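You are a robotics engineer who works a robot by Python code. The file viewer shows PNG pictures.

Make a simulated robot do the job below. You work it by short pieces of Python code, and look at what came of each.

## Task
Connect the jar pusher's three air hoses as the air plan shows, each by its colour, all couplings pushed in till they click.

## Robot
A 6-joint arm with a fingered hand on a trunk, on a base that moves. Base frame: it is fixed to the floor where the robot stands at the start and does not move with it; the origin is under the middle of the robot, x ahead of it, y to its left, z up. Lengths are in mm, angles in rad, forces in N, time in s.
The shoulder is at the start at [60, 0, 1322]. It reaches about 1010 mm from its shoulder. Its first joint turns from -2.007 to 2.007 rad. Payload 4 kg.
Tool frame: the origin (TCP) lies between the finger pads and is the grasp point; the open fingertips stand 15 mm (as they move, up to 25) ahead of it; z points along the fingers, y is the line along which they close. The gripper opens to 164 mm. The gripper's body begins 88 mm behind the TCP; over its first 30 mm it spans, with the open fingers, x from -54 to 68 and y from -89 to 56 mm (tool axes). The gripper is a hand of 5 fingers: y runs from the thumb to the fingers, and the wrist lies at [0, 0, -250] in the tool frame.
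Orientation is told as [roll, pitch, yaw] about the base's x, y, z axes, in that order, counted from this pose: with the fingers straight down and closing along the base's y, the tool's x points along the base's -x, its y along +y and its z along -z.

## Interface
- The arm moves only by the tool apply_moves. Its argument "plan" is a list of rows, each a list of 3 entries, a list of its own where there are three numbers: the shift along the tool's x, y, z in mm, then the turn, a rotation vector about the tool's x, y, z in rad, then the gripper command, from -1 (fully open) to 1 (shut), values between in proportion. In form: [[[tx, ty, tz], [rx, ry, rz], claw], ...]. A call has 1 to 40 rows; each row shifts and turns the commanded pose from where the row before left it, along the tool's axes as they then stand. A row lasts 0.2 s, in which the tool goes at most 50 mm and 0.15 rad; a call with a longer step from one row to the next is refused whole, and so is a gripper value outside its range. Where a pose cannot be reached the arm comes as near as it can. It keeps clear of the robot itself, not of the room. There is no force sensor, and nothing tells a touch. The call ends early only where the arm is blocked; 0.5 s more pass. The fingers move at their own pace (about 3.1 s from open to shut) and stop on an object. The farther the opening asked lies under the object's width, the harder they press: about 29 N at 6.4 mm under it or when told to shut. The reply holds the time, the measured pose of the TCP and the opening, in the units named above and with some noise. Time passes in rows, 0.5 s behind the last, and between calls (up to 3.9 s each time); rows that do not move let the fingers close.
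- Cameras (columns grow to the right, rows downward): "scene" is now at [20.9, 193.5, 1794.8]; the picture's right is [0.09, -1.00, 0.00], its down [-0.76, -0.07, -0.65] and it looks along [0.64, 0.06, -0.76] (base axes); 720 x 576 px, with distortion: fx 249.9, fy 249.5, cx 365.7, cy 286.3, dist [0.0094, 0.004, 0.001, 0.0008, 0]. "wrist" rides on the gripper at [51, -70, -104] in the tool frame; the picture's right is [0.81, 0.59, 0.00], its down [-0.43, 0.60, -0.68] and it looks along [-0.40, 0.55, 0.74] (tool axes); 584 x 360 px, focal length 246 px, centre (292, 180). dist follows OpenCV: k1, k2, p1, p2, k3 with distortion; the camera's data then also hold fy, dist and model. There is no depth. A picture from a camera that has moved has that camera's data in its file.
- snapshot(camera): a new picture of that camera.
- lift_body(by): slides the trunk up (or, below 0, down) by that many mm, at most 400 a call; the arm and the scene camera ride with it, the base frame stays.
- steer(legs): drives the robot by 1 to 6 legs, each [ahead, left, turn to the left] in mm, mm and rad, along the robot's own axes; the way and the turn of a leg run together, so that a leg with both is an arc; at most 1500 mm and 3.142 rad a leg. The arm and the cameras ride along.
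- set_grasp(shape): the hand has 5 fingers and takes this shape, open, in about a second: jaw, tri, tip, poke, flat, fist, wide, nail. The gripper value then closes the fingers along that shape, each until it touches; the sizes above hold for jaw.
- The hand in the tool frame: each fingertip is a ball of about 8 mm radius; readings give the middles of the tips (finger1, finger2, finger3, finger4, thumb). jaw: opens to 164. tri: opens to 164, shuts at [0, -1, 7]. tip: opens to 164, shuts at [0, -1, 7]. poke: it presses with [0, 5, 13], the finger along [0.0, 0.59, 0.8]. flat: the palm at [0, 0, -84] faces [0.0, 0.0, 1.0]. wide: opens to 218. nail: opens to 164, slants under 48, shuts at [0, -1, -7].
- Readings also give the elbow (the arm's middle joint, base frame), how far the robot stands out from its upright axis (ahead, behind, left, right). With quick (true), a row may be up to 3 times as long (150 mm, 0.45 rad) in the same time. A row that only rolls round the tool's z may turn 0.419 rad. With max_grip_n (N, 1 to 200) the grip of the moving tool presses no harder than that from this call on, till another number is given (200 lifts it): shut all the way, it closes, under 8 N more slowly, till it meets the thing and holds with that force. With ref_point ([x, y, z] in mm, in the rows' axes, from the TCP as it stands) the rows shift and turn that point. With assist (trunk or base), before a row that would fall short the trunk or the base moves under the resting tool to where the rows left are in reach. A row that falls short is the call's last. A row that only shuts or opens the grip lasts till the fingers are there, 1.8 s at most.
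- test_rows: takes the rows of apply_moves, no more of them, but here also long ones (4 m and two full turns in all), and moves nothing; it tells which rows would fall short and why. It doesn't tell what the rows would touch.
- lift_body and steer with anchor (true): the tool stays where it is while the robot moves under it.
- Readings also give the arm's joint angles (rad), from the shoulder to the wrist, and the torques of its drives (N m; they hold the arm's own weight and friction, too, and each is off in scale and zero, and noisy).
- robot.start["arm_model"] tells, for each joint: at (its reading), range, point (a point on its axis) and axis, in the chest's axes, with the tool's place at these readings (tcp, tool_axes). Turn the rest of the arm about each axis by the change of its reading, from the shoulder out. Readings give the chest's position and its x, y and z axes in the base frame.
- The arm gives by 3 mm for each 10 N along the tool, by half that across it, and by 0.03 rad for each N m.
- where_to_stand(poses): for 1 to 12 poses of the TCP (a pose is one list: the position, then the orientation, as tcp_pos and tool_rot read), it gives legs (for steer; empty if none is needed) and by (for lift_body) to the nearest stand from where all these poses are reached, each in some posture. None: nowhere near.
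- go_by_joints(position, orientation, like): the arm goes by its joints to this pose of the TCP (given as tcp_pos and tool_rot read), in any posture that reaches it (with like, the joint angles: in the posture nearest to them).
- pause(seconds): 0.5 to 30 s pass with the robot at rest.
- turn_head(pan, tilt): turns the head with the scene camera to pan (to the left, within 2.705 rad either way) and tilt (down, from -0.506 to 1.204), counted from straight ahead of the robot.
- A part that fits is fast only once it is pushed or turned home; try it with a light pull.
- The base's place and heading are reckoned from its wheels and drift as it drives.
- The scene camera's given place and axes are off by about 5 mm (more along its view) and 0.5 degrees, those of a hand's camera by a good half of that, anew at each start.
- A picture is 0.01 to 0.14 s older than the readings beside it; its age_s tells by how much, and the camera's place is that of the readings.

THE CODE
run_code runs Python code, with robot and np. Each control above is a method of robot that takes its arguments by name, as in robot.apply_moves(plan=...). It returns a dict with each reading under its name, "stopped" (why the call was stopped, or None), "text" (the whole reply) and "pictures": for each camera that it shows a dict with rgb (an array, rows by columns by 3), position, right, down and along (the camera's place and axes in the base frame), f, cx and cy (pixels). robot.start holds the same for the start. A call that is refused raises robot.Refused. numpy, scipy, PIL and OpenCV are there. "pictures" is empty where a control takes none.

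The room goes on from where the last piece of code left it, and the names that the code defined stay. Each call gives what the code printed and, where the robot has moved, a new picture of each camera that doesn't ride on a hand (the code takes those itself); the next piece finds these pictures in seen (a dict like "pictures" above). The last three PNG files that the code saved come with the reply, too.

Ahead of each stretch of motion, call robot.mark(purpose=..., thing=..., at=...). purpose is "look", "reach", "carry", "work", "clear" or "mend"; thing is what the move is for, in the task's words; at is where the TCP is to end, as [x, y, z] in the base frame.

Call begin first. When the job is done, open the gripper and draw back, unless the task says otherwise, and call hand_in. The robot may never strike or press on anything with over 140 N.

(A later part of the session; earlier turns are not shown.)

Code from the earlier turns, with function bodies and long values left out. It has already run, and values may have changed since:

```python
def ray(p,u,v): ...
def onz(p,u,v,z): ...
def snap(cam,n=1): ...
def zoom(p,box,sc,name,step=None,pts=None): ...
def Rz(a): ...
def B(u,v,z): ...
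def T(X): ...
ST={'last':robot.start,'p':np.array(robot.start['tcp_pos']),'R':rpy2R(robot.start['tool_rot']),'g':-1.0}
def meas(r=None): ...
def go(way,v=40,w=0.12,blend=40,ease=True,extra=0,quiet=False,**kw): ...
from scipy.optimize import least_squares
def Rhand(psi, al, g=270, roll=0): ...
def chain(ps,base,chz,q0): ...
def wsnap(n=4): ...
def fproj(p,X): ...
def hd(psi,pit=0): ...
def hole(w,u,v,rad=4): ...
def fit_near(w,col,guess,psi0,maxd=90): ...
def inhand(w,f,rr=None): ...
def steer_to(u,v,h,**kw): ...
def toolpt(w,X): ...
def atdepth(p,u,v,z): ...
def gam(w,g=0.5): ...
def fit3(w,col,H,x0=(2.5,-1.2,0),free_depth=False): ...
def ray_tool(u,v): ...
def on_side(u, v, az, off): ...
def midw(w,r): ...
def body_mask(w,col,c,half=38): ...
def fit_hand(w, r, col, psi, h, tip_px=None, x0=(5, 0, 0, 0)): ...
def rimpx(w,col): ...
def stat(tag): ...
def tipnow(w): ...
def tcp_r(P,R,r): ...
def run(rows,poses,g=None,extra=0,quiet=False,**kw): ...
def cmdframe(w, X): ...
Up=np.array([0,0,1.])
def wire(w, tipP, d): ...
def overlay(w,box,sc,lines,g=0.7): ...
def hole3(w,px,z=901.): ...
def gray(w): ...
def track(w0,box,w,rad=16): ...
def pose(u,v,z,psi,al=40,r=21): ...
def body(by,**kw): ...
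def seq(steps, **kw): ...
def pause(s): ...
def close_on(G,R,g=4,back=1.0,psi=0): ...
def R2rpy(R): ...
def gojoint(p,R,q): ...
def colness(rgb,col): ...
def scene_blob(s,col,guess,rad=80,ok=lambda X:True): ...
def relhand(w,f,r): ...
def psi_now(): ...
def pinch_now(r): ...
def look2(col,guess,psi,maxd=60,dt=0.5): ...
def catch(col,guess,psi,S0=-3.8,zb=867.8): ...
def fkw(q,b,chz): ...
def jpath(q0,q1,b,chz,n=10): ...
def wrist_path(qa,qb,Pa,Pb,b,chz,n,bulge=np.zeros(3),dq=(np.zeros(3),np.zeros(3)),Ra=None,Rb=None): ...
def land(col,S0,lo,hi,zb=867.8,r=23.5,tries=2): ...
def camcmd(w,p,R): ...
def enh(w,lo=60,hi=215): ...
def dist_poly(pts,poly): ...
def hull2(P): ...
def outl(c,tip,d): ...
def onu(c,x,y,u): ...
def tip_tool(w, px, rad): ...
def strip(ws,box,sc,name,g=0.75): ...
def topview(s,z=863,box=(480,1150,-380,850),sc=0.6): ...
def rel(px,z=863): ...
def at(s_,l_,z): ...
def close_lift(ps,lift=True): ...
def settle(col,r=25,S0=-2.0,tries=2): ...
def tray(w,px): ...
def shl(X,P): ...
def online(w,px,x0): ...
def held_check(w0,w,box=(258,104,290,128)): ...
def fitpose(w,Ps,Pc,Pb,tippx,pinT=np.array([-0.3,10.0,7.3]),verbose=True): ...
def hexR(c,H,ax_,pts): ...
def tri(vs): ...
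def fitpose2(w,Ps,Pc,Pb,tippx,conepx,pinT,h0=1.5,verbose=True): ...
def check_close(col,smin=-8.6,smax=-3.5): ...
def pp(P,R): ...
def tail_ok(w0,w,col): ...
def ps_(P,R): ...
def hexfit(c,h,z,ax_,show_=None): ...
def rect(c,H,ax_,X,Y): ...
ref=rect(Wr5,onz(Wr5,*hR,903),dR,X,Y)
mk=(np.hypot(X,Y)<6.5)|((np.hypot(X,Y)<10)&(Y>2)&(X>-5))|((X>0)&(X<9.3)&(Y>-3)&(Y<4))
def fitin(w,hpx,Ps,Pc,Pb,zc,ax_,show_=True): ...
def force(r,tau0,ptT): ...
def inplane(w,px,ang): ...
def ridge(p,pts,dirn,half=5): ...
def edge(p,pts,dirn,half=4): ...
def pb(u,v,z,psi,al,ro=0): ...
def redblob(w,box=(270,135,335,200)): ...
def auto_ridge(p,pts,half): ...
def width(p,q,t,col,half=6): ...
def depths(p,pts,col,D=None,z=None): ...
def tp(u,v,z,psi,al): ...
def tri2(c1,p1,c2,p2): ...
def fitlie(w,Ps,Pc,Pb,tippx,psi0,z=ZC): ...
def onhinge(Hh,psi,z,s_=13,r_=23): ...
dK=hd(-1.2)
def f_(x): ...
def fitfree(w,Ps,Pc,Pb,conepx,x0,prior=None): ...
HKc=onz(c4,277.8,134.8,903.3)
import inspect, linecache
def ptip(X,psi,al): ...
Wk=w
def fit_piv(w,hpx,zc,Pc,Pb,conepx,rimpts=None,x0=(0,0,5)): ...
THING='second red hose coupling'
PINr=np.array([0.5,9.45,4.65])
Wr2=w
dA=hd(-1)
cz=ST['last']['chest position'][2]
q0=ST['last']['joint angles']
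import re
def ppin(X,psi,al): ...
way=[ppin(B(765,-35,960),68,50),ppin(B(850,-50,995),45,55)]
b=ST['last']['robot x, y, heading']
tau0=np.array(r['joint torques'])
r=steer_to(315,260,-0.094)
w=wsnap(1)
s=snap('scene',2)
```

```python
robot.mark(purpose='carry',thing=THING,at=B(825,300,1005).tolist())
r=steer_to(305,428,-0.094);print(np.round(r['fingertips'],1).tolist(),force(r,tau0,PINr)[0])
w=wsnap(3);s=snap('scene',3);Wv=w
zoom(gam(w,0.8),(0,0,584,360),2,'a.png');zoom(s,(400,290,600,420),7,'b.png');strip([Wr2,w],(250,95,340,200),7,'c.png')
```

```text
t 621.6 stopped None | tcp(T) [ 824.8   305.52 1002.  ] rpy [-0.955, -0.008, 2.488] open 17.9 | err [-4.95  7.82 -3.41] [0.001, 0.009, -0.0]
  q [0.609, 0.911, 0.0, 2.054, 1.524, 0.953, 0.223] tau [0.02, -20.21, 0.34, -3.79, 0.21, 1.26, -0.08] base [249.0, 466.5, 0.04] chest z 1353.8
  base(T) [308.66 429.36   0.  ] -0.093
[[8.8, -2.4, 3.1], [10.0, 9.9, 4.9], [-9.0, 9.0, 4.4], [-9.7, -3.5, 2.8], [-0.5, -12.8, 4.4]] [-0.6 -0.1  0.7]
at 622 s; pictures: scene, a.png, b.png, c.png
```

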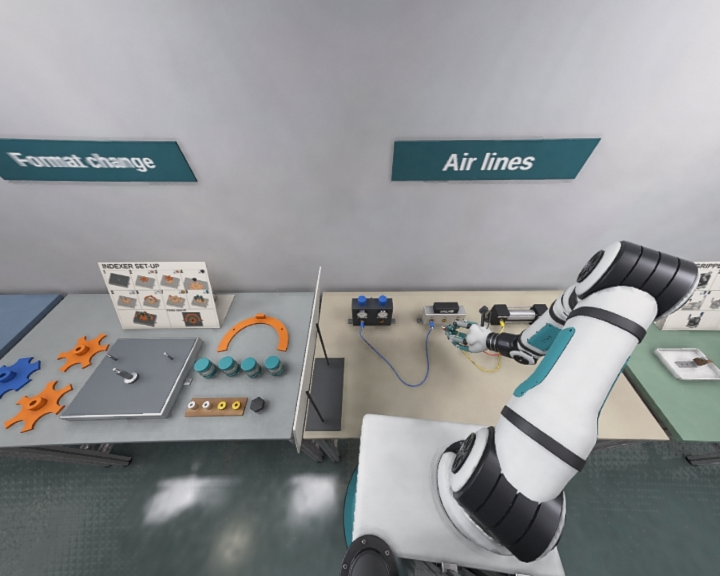

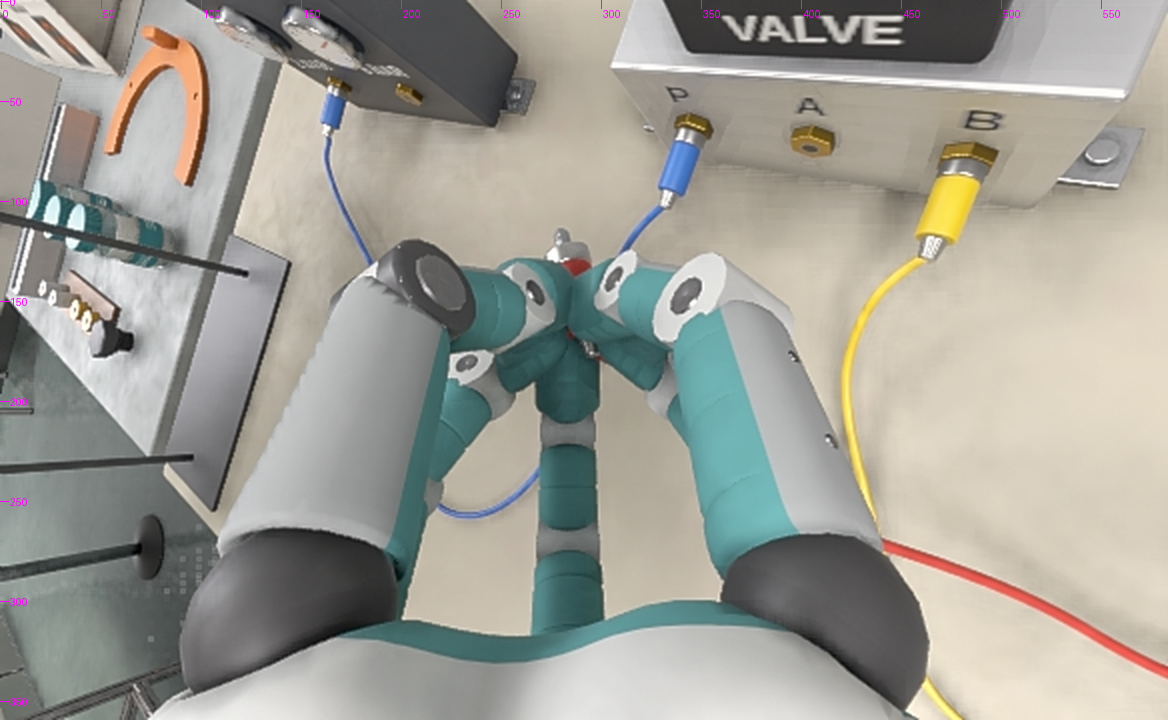

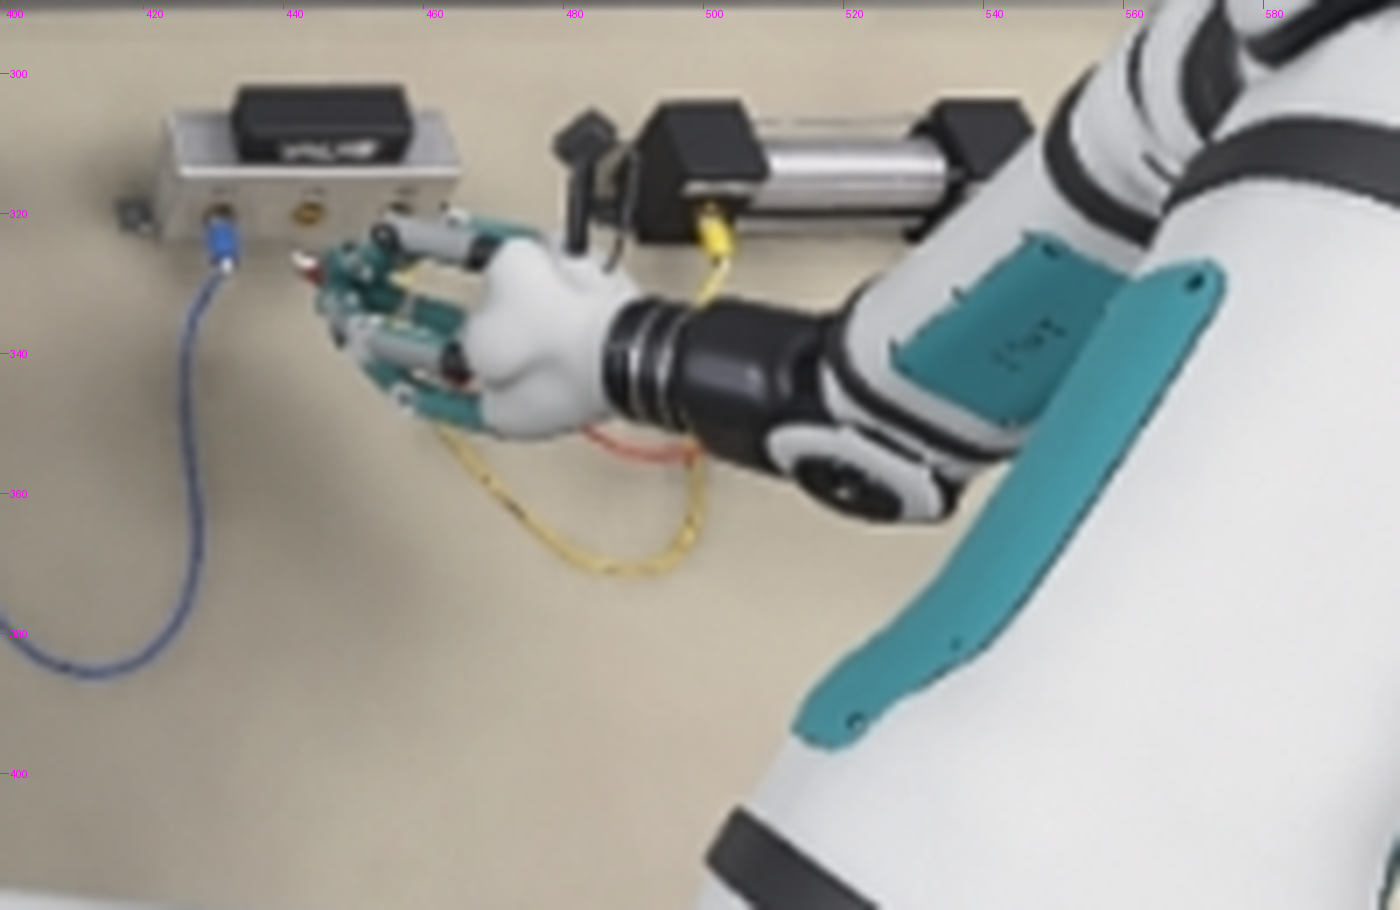

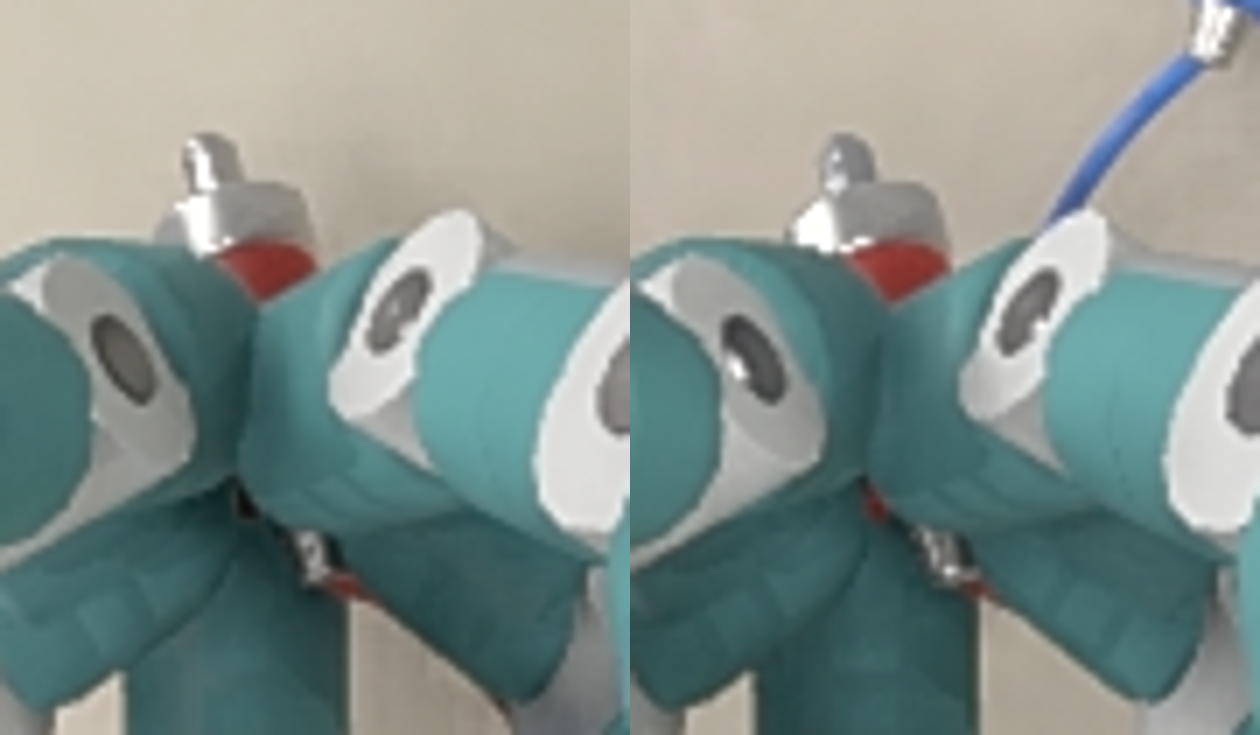

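```python
pm,_=meas(r);ST['p']=np.r_[(pm+B(1.5,-3,0))[:2],ST['p'][2]]
c=camcmd(w,ST['p'],ST['R']);hp=hole(w,406,74,3);print(hp)
for z in (902,904,906): print(T(onz(c,*hp,z)))
HA=onz(c,*hp,904);cA0=c;hpA0=hp
# valve face direction from its top edge
e1=onz(c,306,33,940);e2=onz(c,563,49,940);dd=T(e2-e1);print(np.degrees(np.arctan2(dd[1],dd[0]))+90)
PSI,AL=2,60
way=[ppin(B(845,290,950),15,58),ptip(HA-dA*22,PSI,AL)]
b=ST['last']['robot x, y, heading'];cz=ST['last']['chest position'][2];q0=ST['last']['joint angles']
for x in chain([(ST['p'],ST['R'])]+[a[:2] for a in way]+[(way[-1][0]+dA*45,way[-1][1])],b,cz,q0): print(x)
```

```text
[404.74  73.94]
[934.13 286.66 902.  ]
[933.19 286.18 904.  ]
[932.26 285.69 906.  ]
-0.3938441389256724
([0.51, 1.04, 0.0, 2.18, 2.31, 1.06, -0.07], 'minlim', 0.35, 'jump', 0.08, 'err', 0, 'elbow', [634.0, 240.0, 1499.0], 'wrist', [641.0, 236.0, 1093.0])
([0.37, 1.2, 0.0, 2.1, 2.68, 1.18, -0.08], 'minlim', 0.19, 'jump', 0.03, 'err', 0, 'elbow', [673.0, 269.0, 1445.0], 'wrist', [652.0, 280.0, 1039.0])
([0.32, 1.2, 0.0, 1.99, 2.71, 1.1, -0.03], 'minlim', 0.16, 'jump', 0.01, 'err', 0, 'elbow', [681.0, 286.0, 1445.0], 'wrist', [697.0, 279.0, 1039.0])
at 622 s; pictures: none, as the robot has not moved
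```

```python
dA=hd(-0.8);LA=hd(89.2)
robot.mark(purpose='carry',thing=THING,at=way[-1][0].tolist())
r=go(way,v=18,w=0.09,blend=30,extra=1,max_grip_n=7);print(np.round(r['fingertips'],1).tolist())
w=wsnap(5);tauf=np.array(r['joint torques']);c=camcmd(w,ST['p'],ST['R']);print(fproj(c,HA))
zoom(gam(w,0.7),(245,65,315,190),9,'a.png',step=5,pts=[fproj(c,HA)[0]]);zoom(gam(w,0.8),(0,0,584,360),2,'b.png')
```

```text
t 625.3 stopped None | tcp(T) [864.58 291.42 911.5 ] rpy [-1.038, 0.002, 1.738] open 17.9 | err [-3.78  4.16 -3.  ] [-0.004, 0.009, -0.001]
  q [0.374, 1.203, 0.0, 2.1, 2.677, 1.182, -0.084] tau [-0.33, -20.96, 0.56, -1.83, 0.03, 1.17, -0.04] base [249.0, 466.4, 0.04] chest z 1353.1
[[9.2, -2.9, 2.5], [10.0, 9.9, 4.9], [-9.0, 9.0, 4.4], [-9.7, -3.5, 2.8], [-0.5, -12.8, 4.4]]
[[271.03  87.31]]
at 626 s; pictures: scene, a.png, b.png
```

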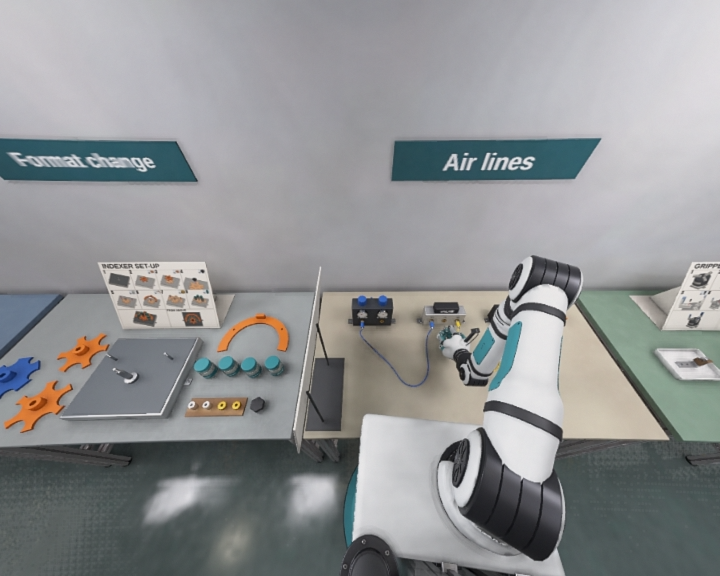

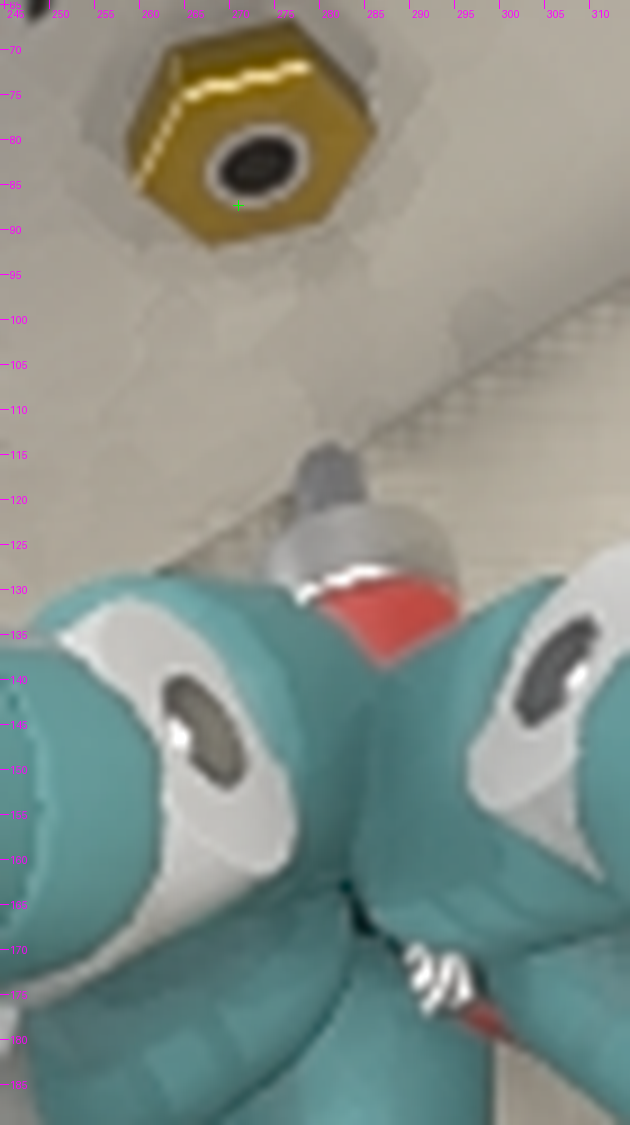

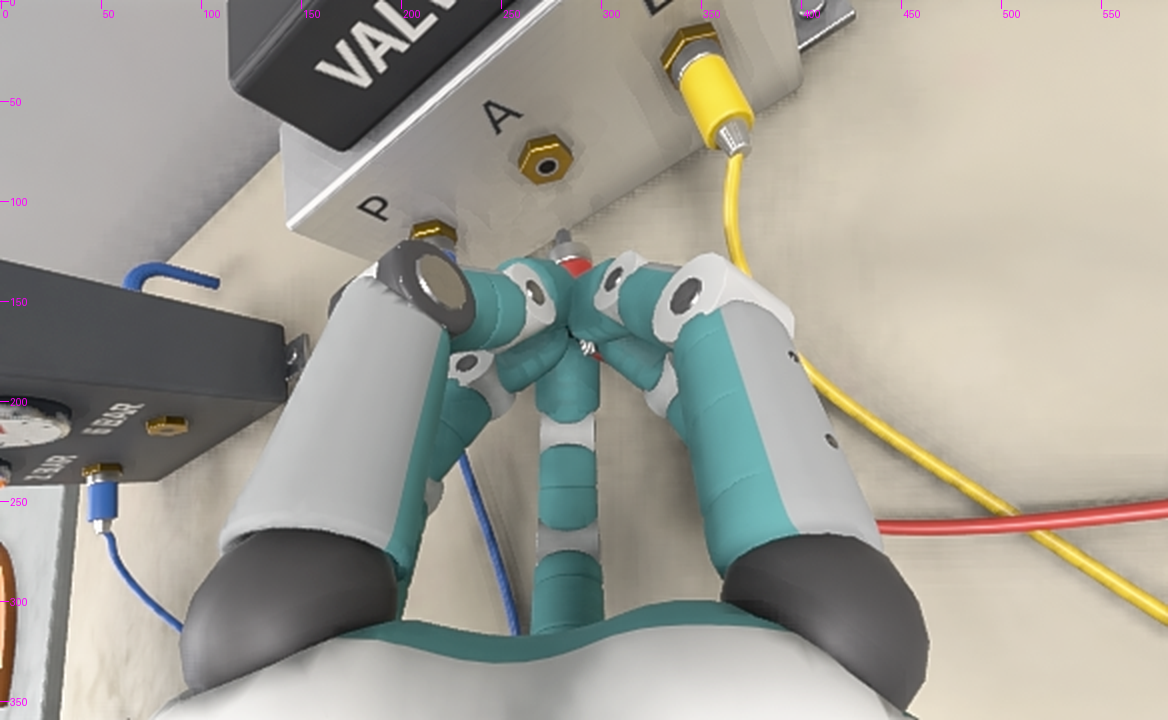

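```python
WA=w;cA=c
Ps=[(277.2,118.5),(278.2,115.2),(281,113.6),(283.6,114.8),(284.9,117),(285.4,119.7),(277.3,121)]
Pc=[(273.8,126.5),(275,124.2),(287,120.3),(290.5,120.7),(293.3,122.5),(294.7,125.5),(295.4,129)]
Pb=[(295.5,132.3)]
o=fitpose2(w,Ps,Pc,Pb,(281.1,117.5),(294.2,176),PINr,h0=0)
hp=hole(w,273,83,4);print(hp)
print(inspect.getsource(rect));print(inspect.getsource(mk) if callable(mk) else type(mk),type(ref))
zoom(gam(w,0.8),(255,62,292,97),24,'a.png',step=2);zoom(gam(Wk,0.6),(240,86,277,121),24,'b.png',step=2)
zoom(gam(w,0.8),(322,5,385,85),11,'c.png',step=5)
```

```text
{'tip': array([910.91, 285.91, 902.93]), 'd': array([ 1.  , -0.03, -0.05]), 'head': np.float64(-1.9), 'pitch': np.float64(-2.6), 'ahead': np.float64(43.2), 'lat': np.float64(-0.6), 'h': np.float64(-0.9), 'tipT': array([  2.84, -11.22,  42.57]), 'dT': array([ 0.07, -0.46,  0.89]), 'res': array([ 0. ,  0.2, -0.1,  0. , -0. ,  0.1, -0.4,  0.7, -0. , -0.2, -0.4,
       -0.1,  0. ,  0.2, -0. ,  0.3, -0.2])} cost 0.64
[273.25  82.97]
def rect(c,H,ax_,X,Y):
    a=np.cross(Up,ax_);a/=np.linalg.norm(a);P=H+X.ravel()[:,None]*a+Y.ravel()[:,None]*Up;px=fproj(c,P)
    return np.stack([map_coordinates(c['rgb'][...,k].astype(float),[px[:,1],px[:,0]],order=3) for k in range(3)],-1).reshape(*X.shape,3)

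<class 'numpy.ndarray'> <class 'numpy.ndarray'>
at 626 s; pictures: a.png, b.png, c.png
```

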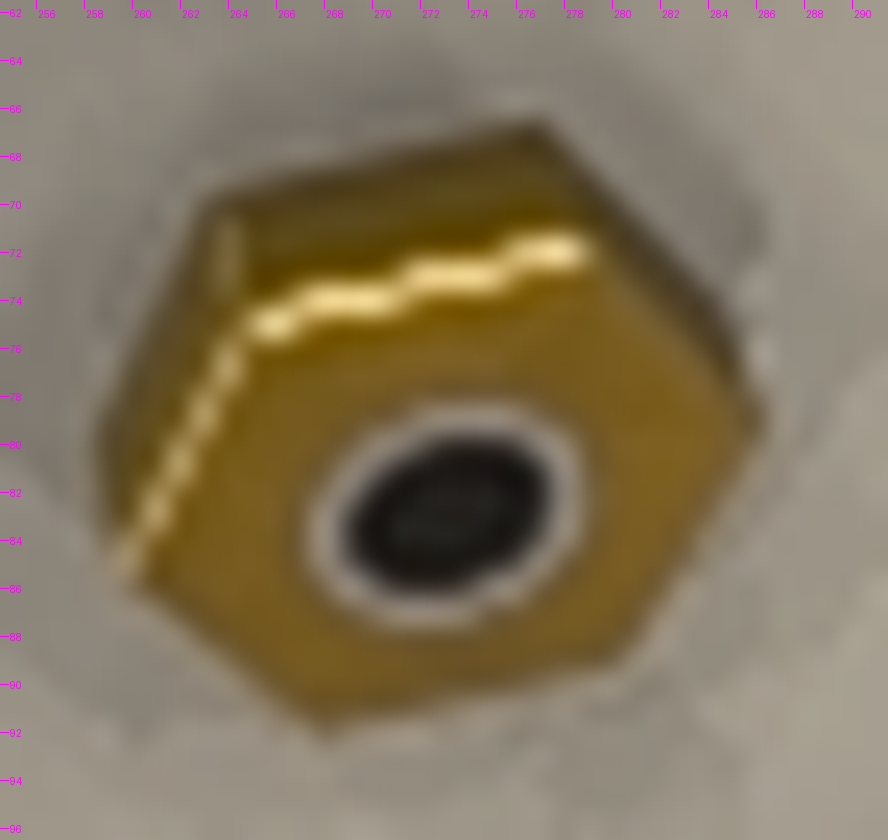

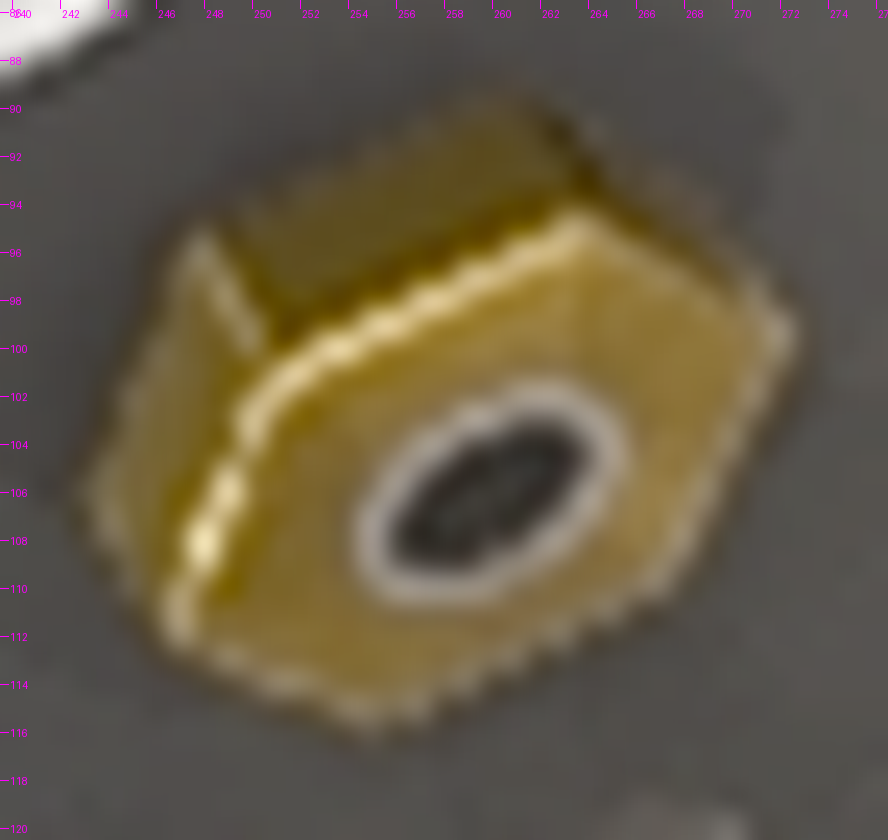

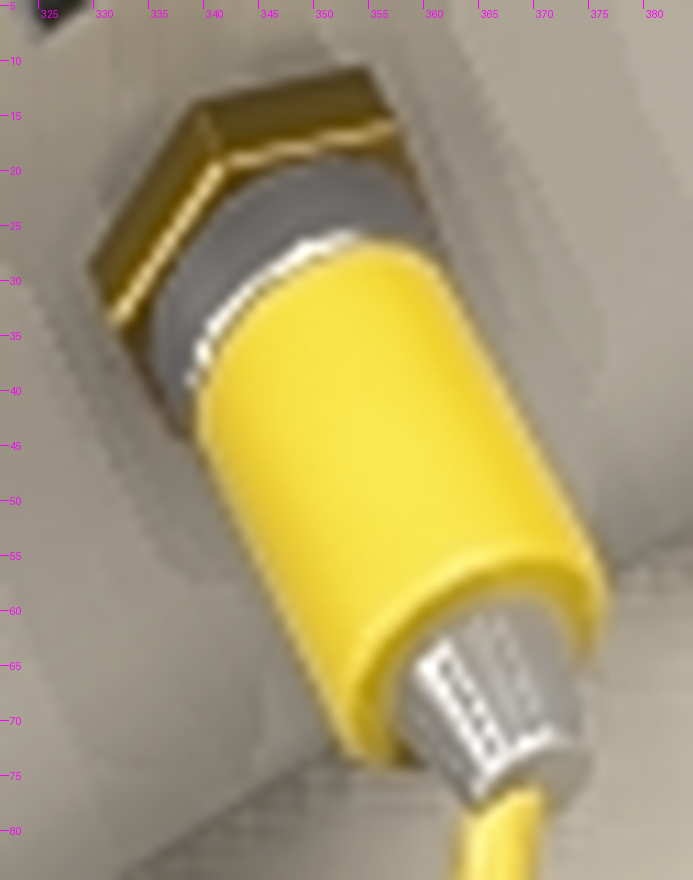

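```python
def hexfit(c,pts,ax_,z=None,Rh=None):
    pts=np.array(pts,float);a=np.cross(Up,ax_)
    def f(x):
        H=onz(c,x[0],x[1],z if z else x[2]);Rr=Rh or x[2]
        ang=np.radians(x[3]+60*np.arange(6));P=H+Rr*(np.cos(ang)[:,None]*a+np.sin(ang)[:,None]*Up)
        return (fproj(c,P)-pts).ravel()
    m=pts.mean(0);s=least_squares(f,[m[0],m[1],9 if z else 904,90],jac=lambda x:np.stack([(f(x+e)-f(x-e))/(2*np.linalg.norm(e)) for e in np.diag([.2,.2,.2,.5])],1))
    print(s.x.round(2),round(s.cost,2),T(onz(c,s.x[0],s.x[1],z if z else s.x[2])));return s.x
tT1=np.array([-5.7,-15.3,38.75]);Rk=Rhand(-8.5,49.6);ck=camcmd(Wk,HKc-dK*10-Rk@tT1,Rk)
xk=hexfit(ck,[(250.3,101.6),(263.7,94.9),(272.6,99.4),(267.2,110.2),(255.0,116.0),(246.6,112.0)],dK,z=903.3)
xa=hexfit(c,[(264.6,75.0),(278.9,71.6),(286.4,79.0),(280.2,89.0),(268.0,92.2),(259.6,85.6)],dA,Rh=xk[2])
tipB,dB_,_=fitfree(w,[],[(335,36),(337,28),(344,21.3),(352,18.5),(358,21)],[(339.3,42),(345,56.5),(352.5,72.5),(361.5,29),(369,43.5),(376.5,57)],(370,75),[945,228,904,-1,0])
print(T(tipB-dB_*10.2))
for z in (901,903,905,907): print(z,T(onz(c,*hp,z)),T(onz(cA0,*hpA0,z)))
```

```text
[259.34 105.89   9.42  88.36] 0.49 [ 932.3  -130.33  903.3 ]
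[273.01  82.32 901.54  89.02] 0.22 [938.25 284.79 901.54]
[941.  229.9 908.1   0.5  -1.6] cost 0.25 [ 0.  -0.3  0.  -0.   0.2  0.4 -0.1 -0.2 -0.2  0.2 -0.  -0.3  0.1]
[930.76 229.83 908.36]
901 [938.18 284.99 901.  ] [934.6 286.9 901. ]
903 [936.2  284.14 903.  ] [933.66 286.42 903.  ]
905 [934.23 283.29 905.  ] [932.72 285.93 905.  ]
907 [932.25 282.44 907.  ] [931.79 285.45 907.  ]
at 626 s; pictures: none, as the robot has not moved
```

```python
for k,v in list(globals().items()):
    if isinstance(v,np.ndarray) and v.shape==(3,) and re.match(r'H[A-Za-z0-9_]*$',k): print(k,T(v).round(1))
zoom(gam(w,1.0),(130,0,420,150),5,'a.png',step=10);zoom(gam(Wk,0.7),(190,60,330,150),8,'b.png',step=10)
```

```text
H [ 931.9 -130.5  903.3]
H8 [932.8  39.7 900.5]
Hd [932.2  39.9 901. ]
Hc [ 931.9 -130.2  904.3]
Hf [928.8  39.1 901. ]
He [930.9  39.8 901. ]
HB [ 934.6 -128.3  902.5]
H3 [929.6 225.8 905.3]
HR [935.7 634.5 902. ]
HP [934.4 336.6 903. ]
HA [933.2 286.2 904. ]
HK [ 934.1 -129.5  899.7]
HKc [ 931.7 -129.2  903.3]
HK2 [ 931.9 -130.5  903.3]
H_ [ 931.7 -127.6  900.6]
at 626 s; pictures: a.png, b.png
```

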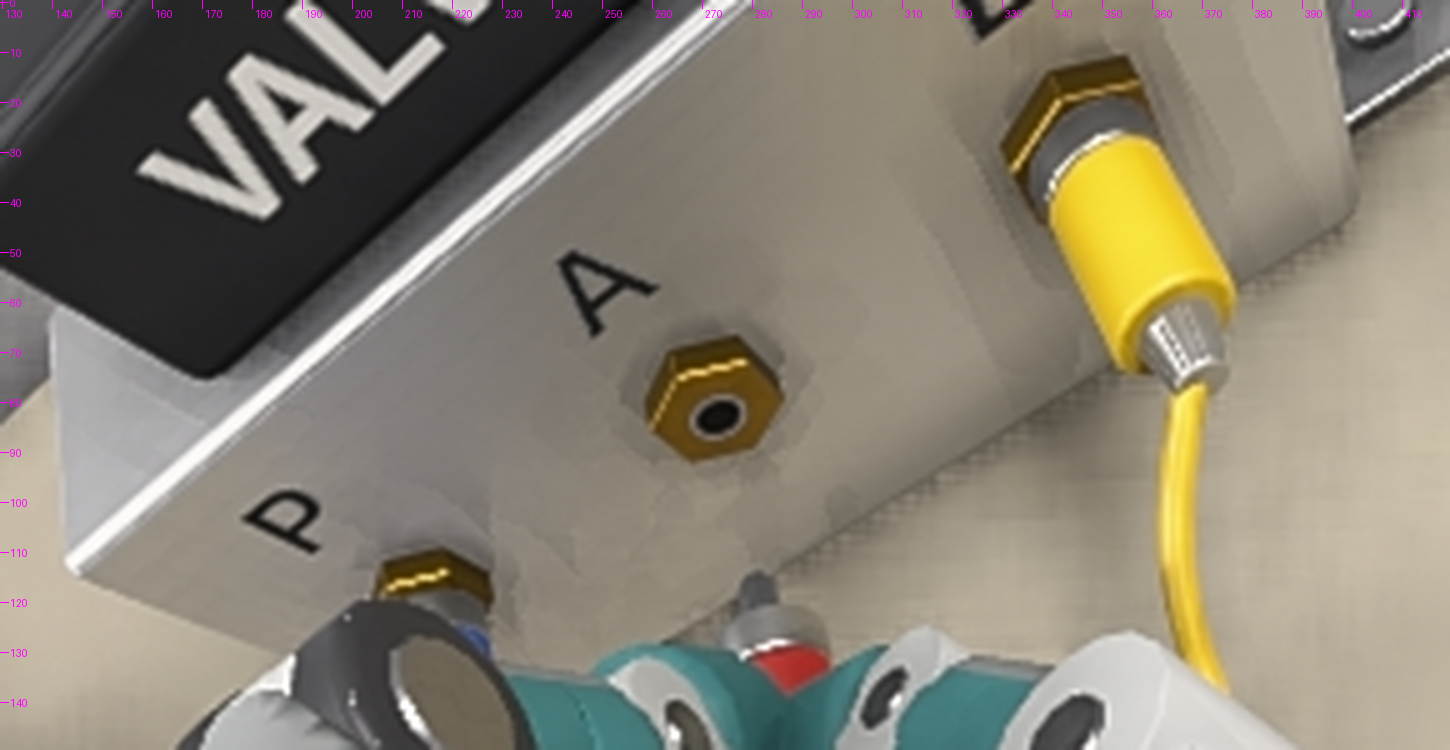

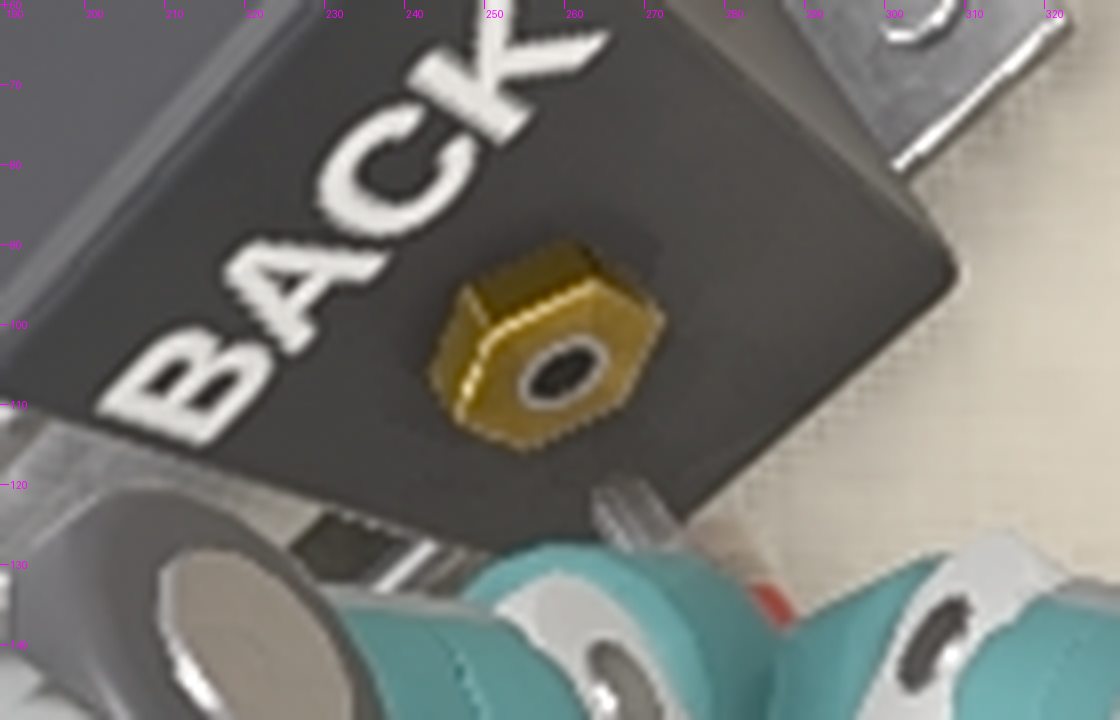

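```python
def onplane(c,px,P,n):
    o,d=ray(c,*px);return o+d*((P-o)@n)/(d@n)
def foot(c,hp,z,ax_,backs,edge):
    H=onz(c,*hp,z);out=[]
    # nut thickness from its rear top corner
    top=H+Up*9.42;th=min(np.arange(2,9,.05),key=lambda t:np.linalg.norm(fproj(c,top+ax_*t)[0]-backs))
    print('z',z,'thick',round(th,2),'foot z',[round(onplane(c,e,H+ax_*th,ax_)[2],1) for e in edge])
for z in (903.3,904.5): foot(ck,(259.3,105.9),z,dK,(247.7,94.8),[(275,124.5),(307,97.5)])
for z in (902,904,906,908):
    foot(c,(273.0,82.4),z,dA,(263.3,69.8),[(286,110.5),(330,85.3),(351,73.5),(397,45.5)])
    Q=[T(onz(c,*px,z+9.4)) for px in [(206.5,118),(264.6,75.0),(341.6,19.3)]];print('   ',np.round(Q,1).tolist(),round(np.linalg.norm(Q[0]-Q[2]),1))
```

```text
z 903.3 thick 5.0 foot z [np.float64(862.7), np.float64(862.8)]
z 904.5 thick 4.9 foot z [np.float64(864.4), np.float64(864.5)]
z 902 thick 4.35 foot z [np.float64(863.4), np.float64(861.8), np.float64(860.8), np.float64(861.1)]
    [[937.1, 339.8, 911.4], [937.7, 284.8, 911.4], [937.6, 229.8, 911.4]] 110.0
z 904 thick 4.15 foot z [np.float64(866.2), np.float64(864.6), np.float64(863.7), np.float64(863.9)]
    [[935.0, 337.9, 913.4], [935.6, 283.8, 913.4], [935.4, 229.9, 913.4]] 108.1
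z 906 thick 3.95 foot z [np.float64(869.0), np.float64(867.4), np.float64(866.5), np.float64(866.7)]
    [[932.8, 336.1, 915.4], [933.4, 282.9, 915.4], [933.3, 229.9, 915.4]] 106.1
z 908 thick 3.7 foot z [np.float64(871.8), np.float64(870.3), np.float64(869.4), np.float64(869.7)]
    [[930.7, 334.2, 917.4], [931.3, 282.0, 917.4], [931.1, 230.0, 917.4]] 104.2
at 626 s; pictures: none, as the robot has not moved
```

```python
tipT=o['tipT'].copy();dT=o['dT'].copy();H=onz(c,*hp,902.8);HA2=H;print(T(H))
PSI,AL=3.0,62
way=[ptip(H-dA*9,PSI,AL),ptip(H-dA*2.5,PSI,AL)]
robot.mark(purpose='carry',thing=THING,at=way[-1][0].tolist())
r=go(way,v=5,w=0.03,blend=4,extra=1,max_grip_n=7);print(force(r,tauf,tipT)[0])
w=wsnap(4);c=camcmd(w,ST['p'],ST['R']);hp2=hole(w,*fproj(c,H)[0]);tp_=fproj(c,ST['p']+ST['R']@tipT)[0];print(hp2,fproj(c,H),tp_)
for nm,dv in (('ax',dA),('left',LA),('up',Up)): print(nm,(fproj(c,H+dv)[0]-fproj(c,H)[0]).round(2))
zoom(gam(w,0.8),(255,88,305,138),16,'a.png',step=5,pts=[fproj(c,H)[0],tp_])
```

```text
[936.4  284.23 902.8 ]
t 627.7 stopped None | tcp(T) [888.08 287.57 911.3 ] rpy [-1.075, -0.005, 1.756] open 17.9 | err [-2.88  2.72 -1.58] [0.004, 0.008, -0.0]
  q [0.368, 1.227, 0.0, 2.032, 2.653, 1.178, -0.056] tau [-0.17, -21.38, 0.68, -1.86, 0.07, 1.2, -0.08] base [249.0, 466.4, 0.04] chest z 1353.1
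[-0.1 -0.2  0.3]
[278.66 111.73] [[279.52 111.51]] [280.28 114.64]
ax [-0.3  -1.24]
left [-1.25  0.75]
up [-0.86 -0.7 ]
at 628 s; pictures: scene, a.png
```

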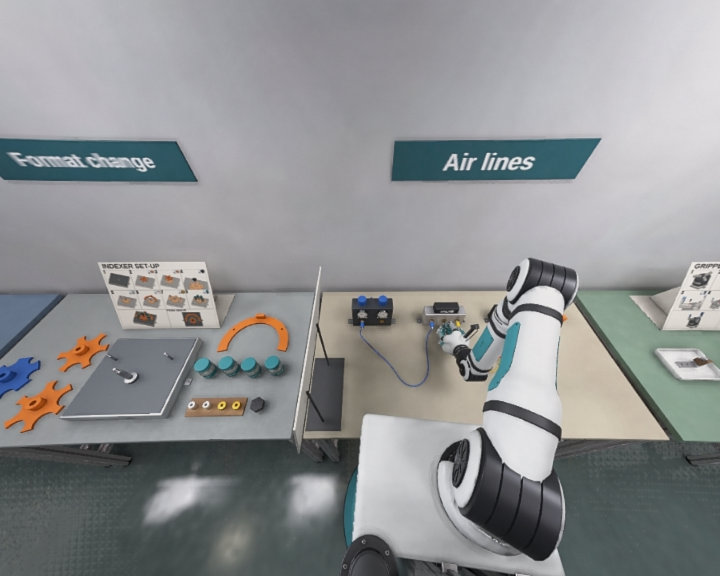

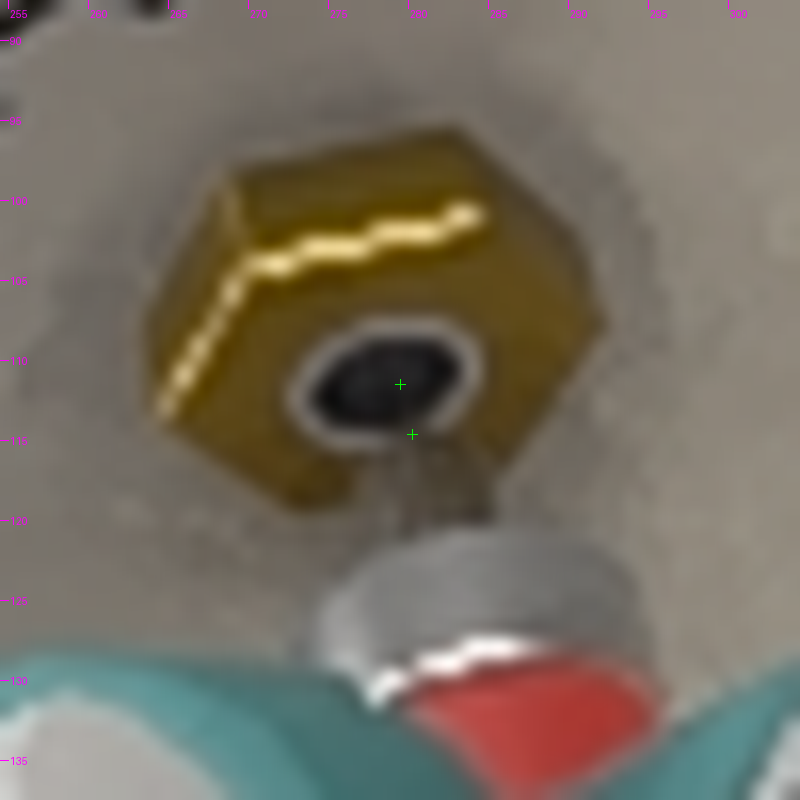

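```python
robot.mark(purpose='work',thing=THING,at=(ST['p']+dA*6.5).tolist())
p0=ST['p'].copy()
r=seq([(p0+dA*1.5+LA*0.5,None,1.0),(p0+dA*3.2+LA*0.65,None,1.0),(p0+dA*5+LA*0.65,None,1.0),(p0+dA*6.5+LA*0.65,None,1.0)],max_grip_n=7);print(force(r,tauf,tipT),np.round(r['fingertips'],1).tolist())
wp=w;w=wsnap(3)
strip([wp,w],(258,92,312,190),9,'a.png',g=0.65)
```

```text
t 629.4 stopped None | tcp(T) [890.81 288.42 907.1 ] rpy [-1.068, -0.006, 1.755] open 17.9 | err [-6.65  3.01 -5.78] [0.003, 0.015, -0.001]
  q [0.361, 1.229, 0.0, 2.021, 2.658, 1.164, -0.051] tau [-2.21, -25.22, 0.36, -6.76, 0.01, 2.57, -0.12] base [248.8, 466.4, 0.04] chest z 1352.7
(array([10.5,  0.4,  0.1]), array([ 0.22,  0.  , -0.04, -0.04, -0.01,  0.07])) [[9.0, -3.2, 2.6], [10.0, 10.8, 4.7], [-9.0, 9.0, 4.4], [-9.7, -3.5, 2.8], [-0.5, -12.8, 4.4]]
at 630 s; pictures: scene, a.png
```

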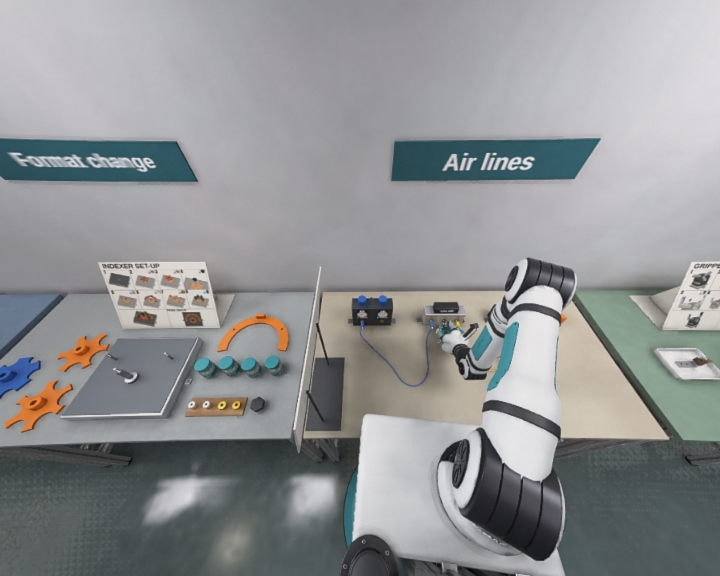

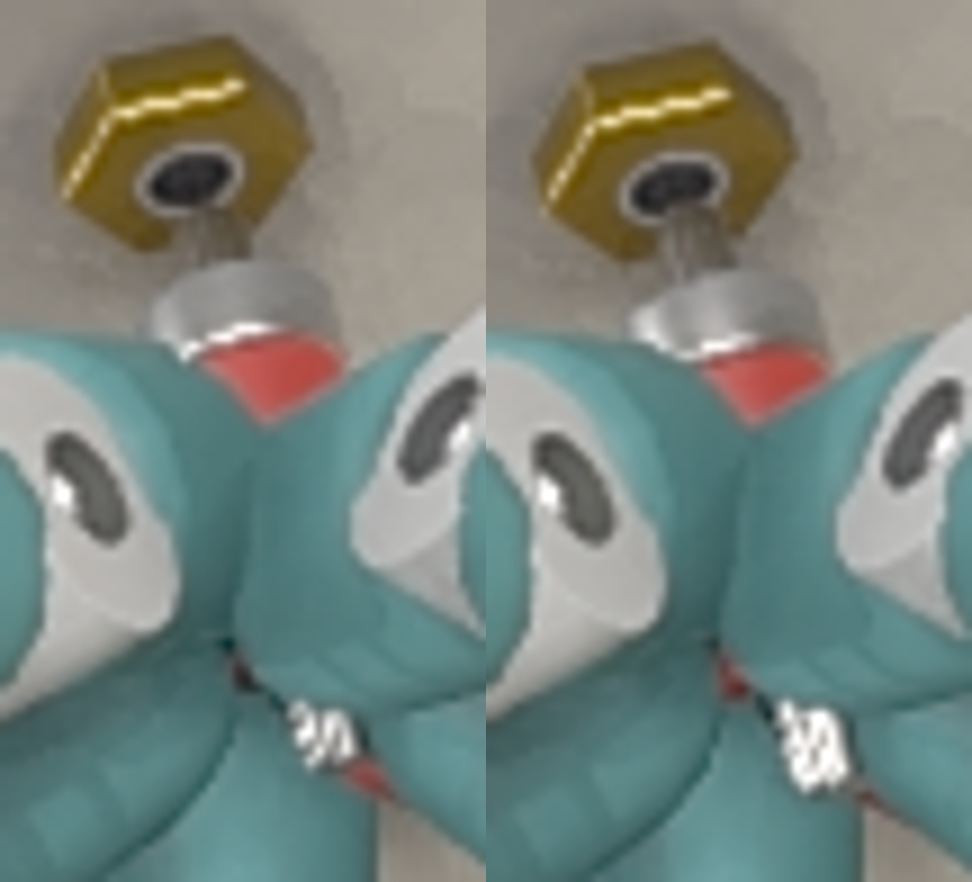

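```python
w=wsnap(6);print(hole(w,278.5,112.5))
zoom(gam(w,0.6),(264,100,298,134),26,'a.png',step=2)
```

```text
[278.2  112.63]
at 632 s; pictures: a.png
```

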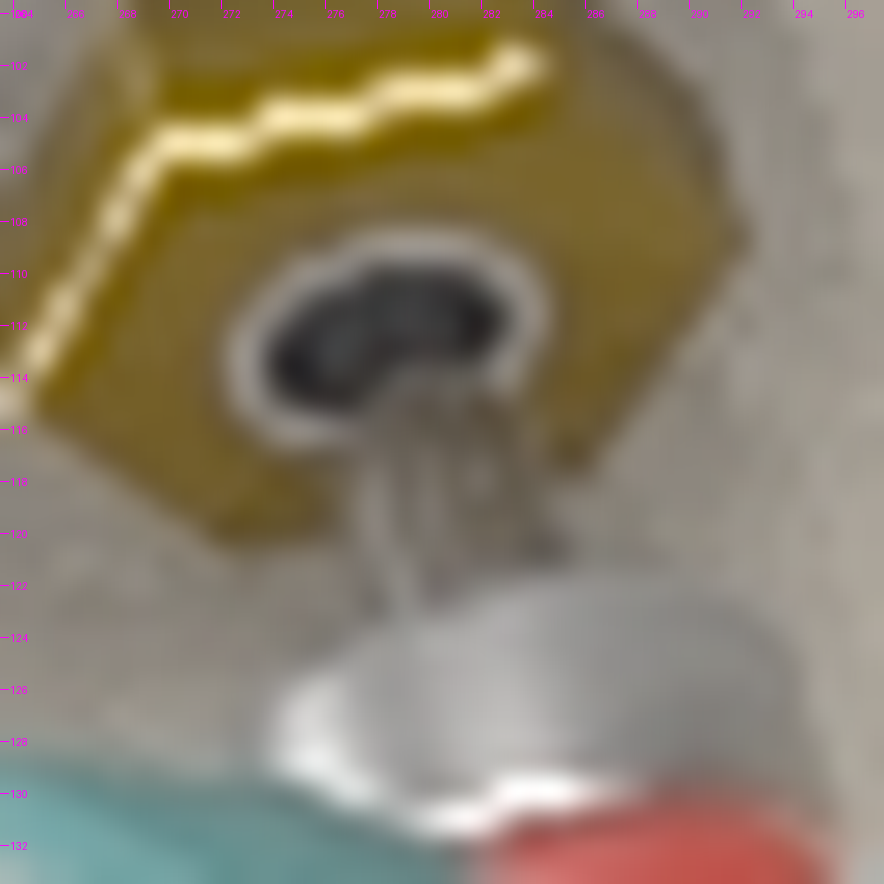

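```python
pn=p0+Up*2.8-LA*0.2
robot.mark(purpose='mend',thing=THING,at=(pn+dA*1.5).tolist())
r=seq([(p0+dA*3+LA*0.5,None,1.0),(p0+Up*0.5+LA*0.3,None,1.0),(p0-dA*1.5+Up*1.8,None,1.0),(pn-dA*1.0,None,1.0),(pn+dA*0.5,None,1.0),(pn+dA*1.8,None,1.0)],max_grip_n=7);print(force(r,tauf,tipT),np.round(r['fingertips'],1).tolist())
w=wsnap(4);print(hole(w,280,114))
zoom(gam(w,0.6),(264,100,298,134),26,'a.png',step=2)
```

```text
t 634.0 stopped None | tcp(T) [888.94 289.48 912.5 ] rpy [-1.072, -0.006, 1.753] open 17.9 | err [-3.82  4.85 -3.18] [0.004, 0.011, -0.003]
  q [0.367, 1.218, 0.0, 2.035, 2.653, 1.175, -0.054] tau [-0.61, -20.75, 0.48, -2.28, 0.04, 1.21, -0.06] base [249.0, 466.5, 0.04] chest z 1353.1
(array([ 1.2,  0.1, -0.6]), array([ 0.07, -0.34,  0.03, -0.02, -0.04,  0.02])) [[9.0, -3.2, 2.6], [9.9, 9.0, 5.3], [-9.0, 9.0, 4.4], [-9.7, -3.5, 2.8], [-0.5, -12.8, 4.4]]
[281.83 114.77]
at 634 s; pictures: scene, a.png
```

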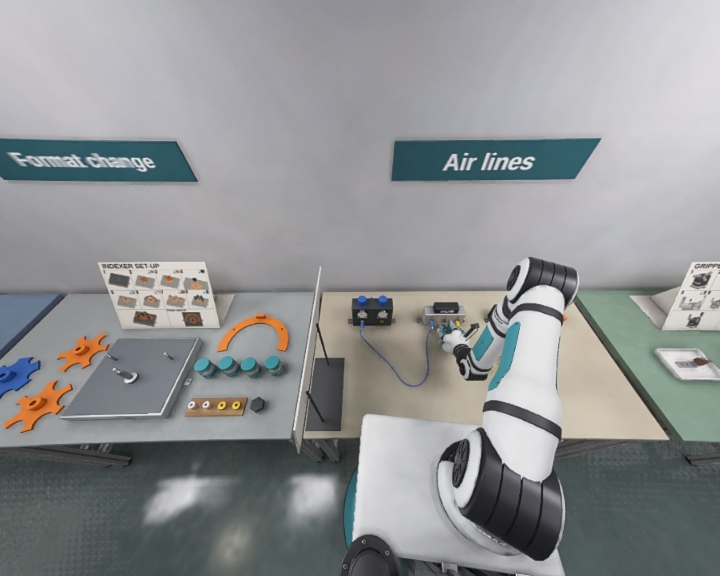

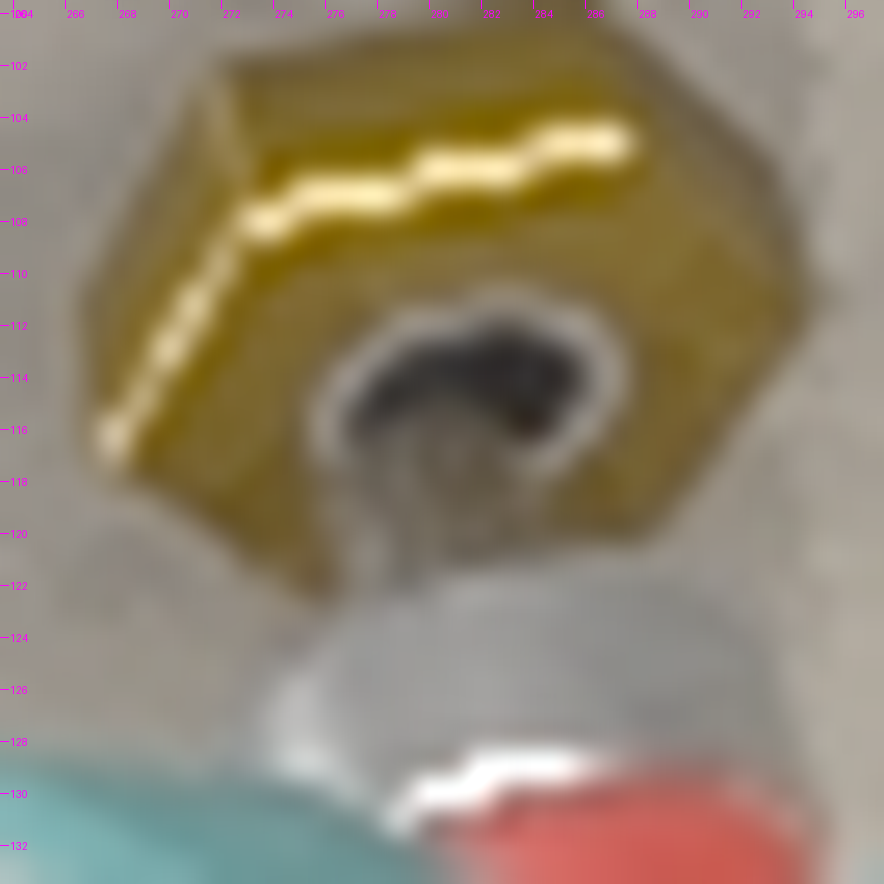

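```python
robot.mark(purpose='work',thing=THING,at=(ST['p']+dA*4).tolist())
p0=ST['p'].copy()
r=seq([(p0+dA*0.3-LA*1.0,None,1.0),(p0+dA*1.5-LA*1.3+Up*0.2,None,1.0),(p0+dA*2.8-LA*1.3+Up*0.5,None,1.0),(p0+dA*4-LA*1.3+Up*0.8,None,1.0)],max_grip_n=7);print(force(r,tauf,tipT),np.round(r['fingertips'],1).tolist())
wp=w;w=wsnap(3)
strip([wp,w],(258,92,312,190),9,'a.png',g=0.65)
```

```text
t 635.8 stopped None | tcp(T) [890.86 286.49 913.8 ] rpy [-1.07, -0.006, 1.754] open 17.9 | err [-5.88  3.23 -2.68] [0.004, 0.013, -0.002]
  q [0.367, 1.216, 0.0, 2.025, 2.651, 1.159, -0.049] tau [-1.28, -23.0, 0.3, -3.92, 0.07, 2.02, -0.15] base [248.9, 466.4, 0.04] chest z 1354.0
(array([3.9, 0.1, 1.2]), array([ 0.34, -0.19, -0.04, -0.06, -0.03,  0.1 ])) [[9.0, -3.3, 1.8], [9.9, 9.0, 5.3], [-9.0, 9.0, 4.4], [-9.7, -3.5, 2.8], [0.5, -11.7, 3.9]]
at 636 s; pictures: scene, a.png
```

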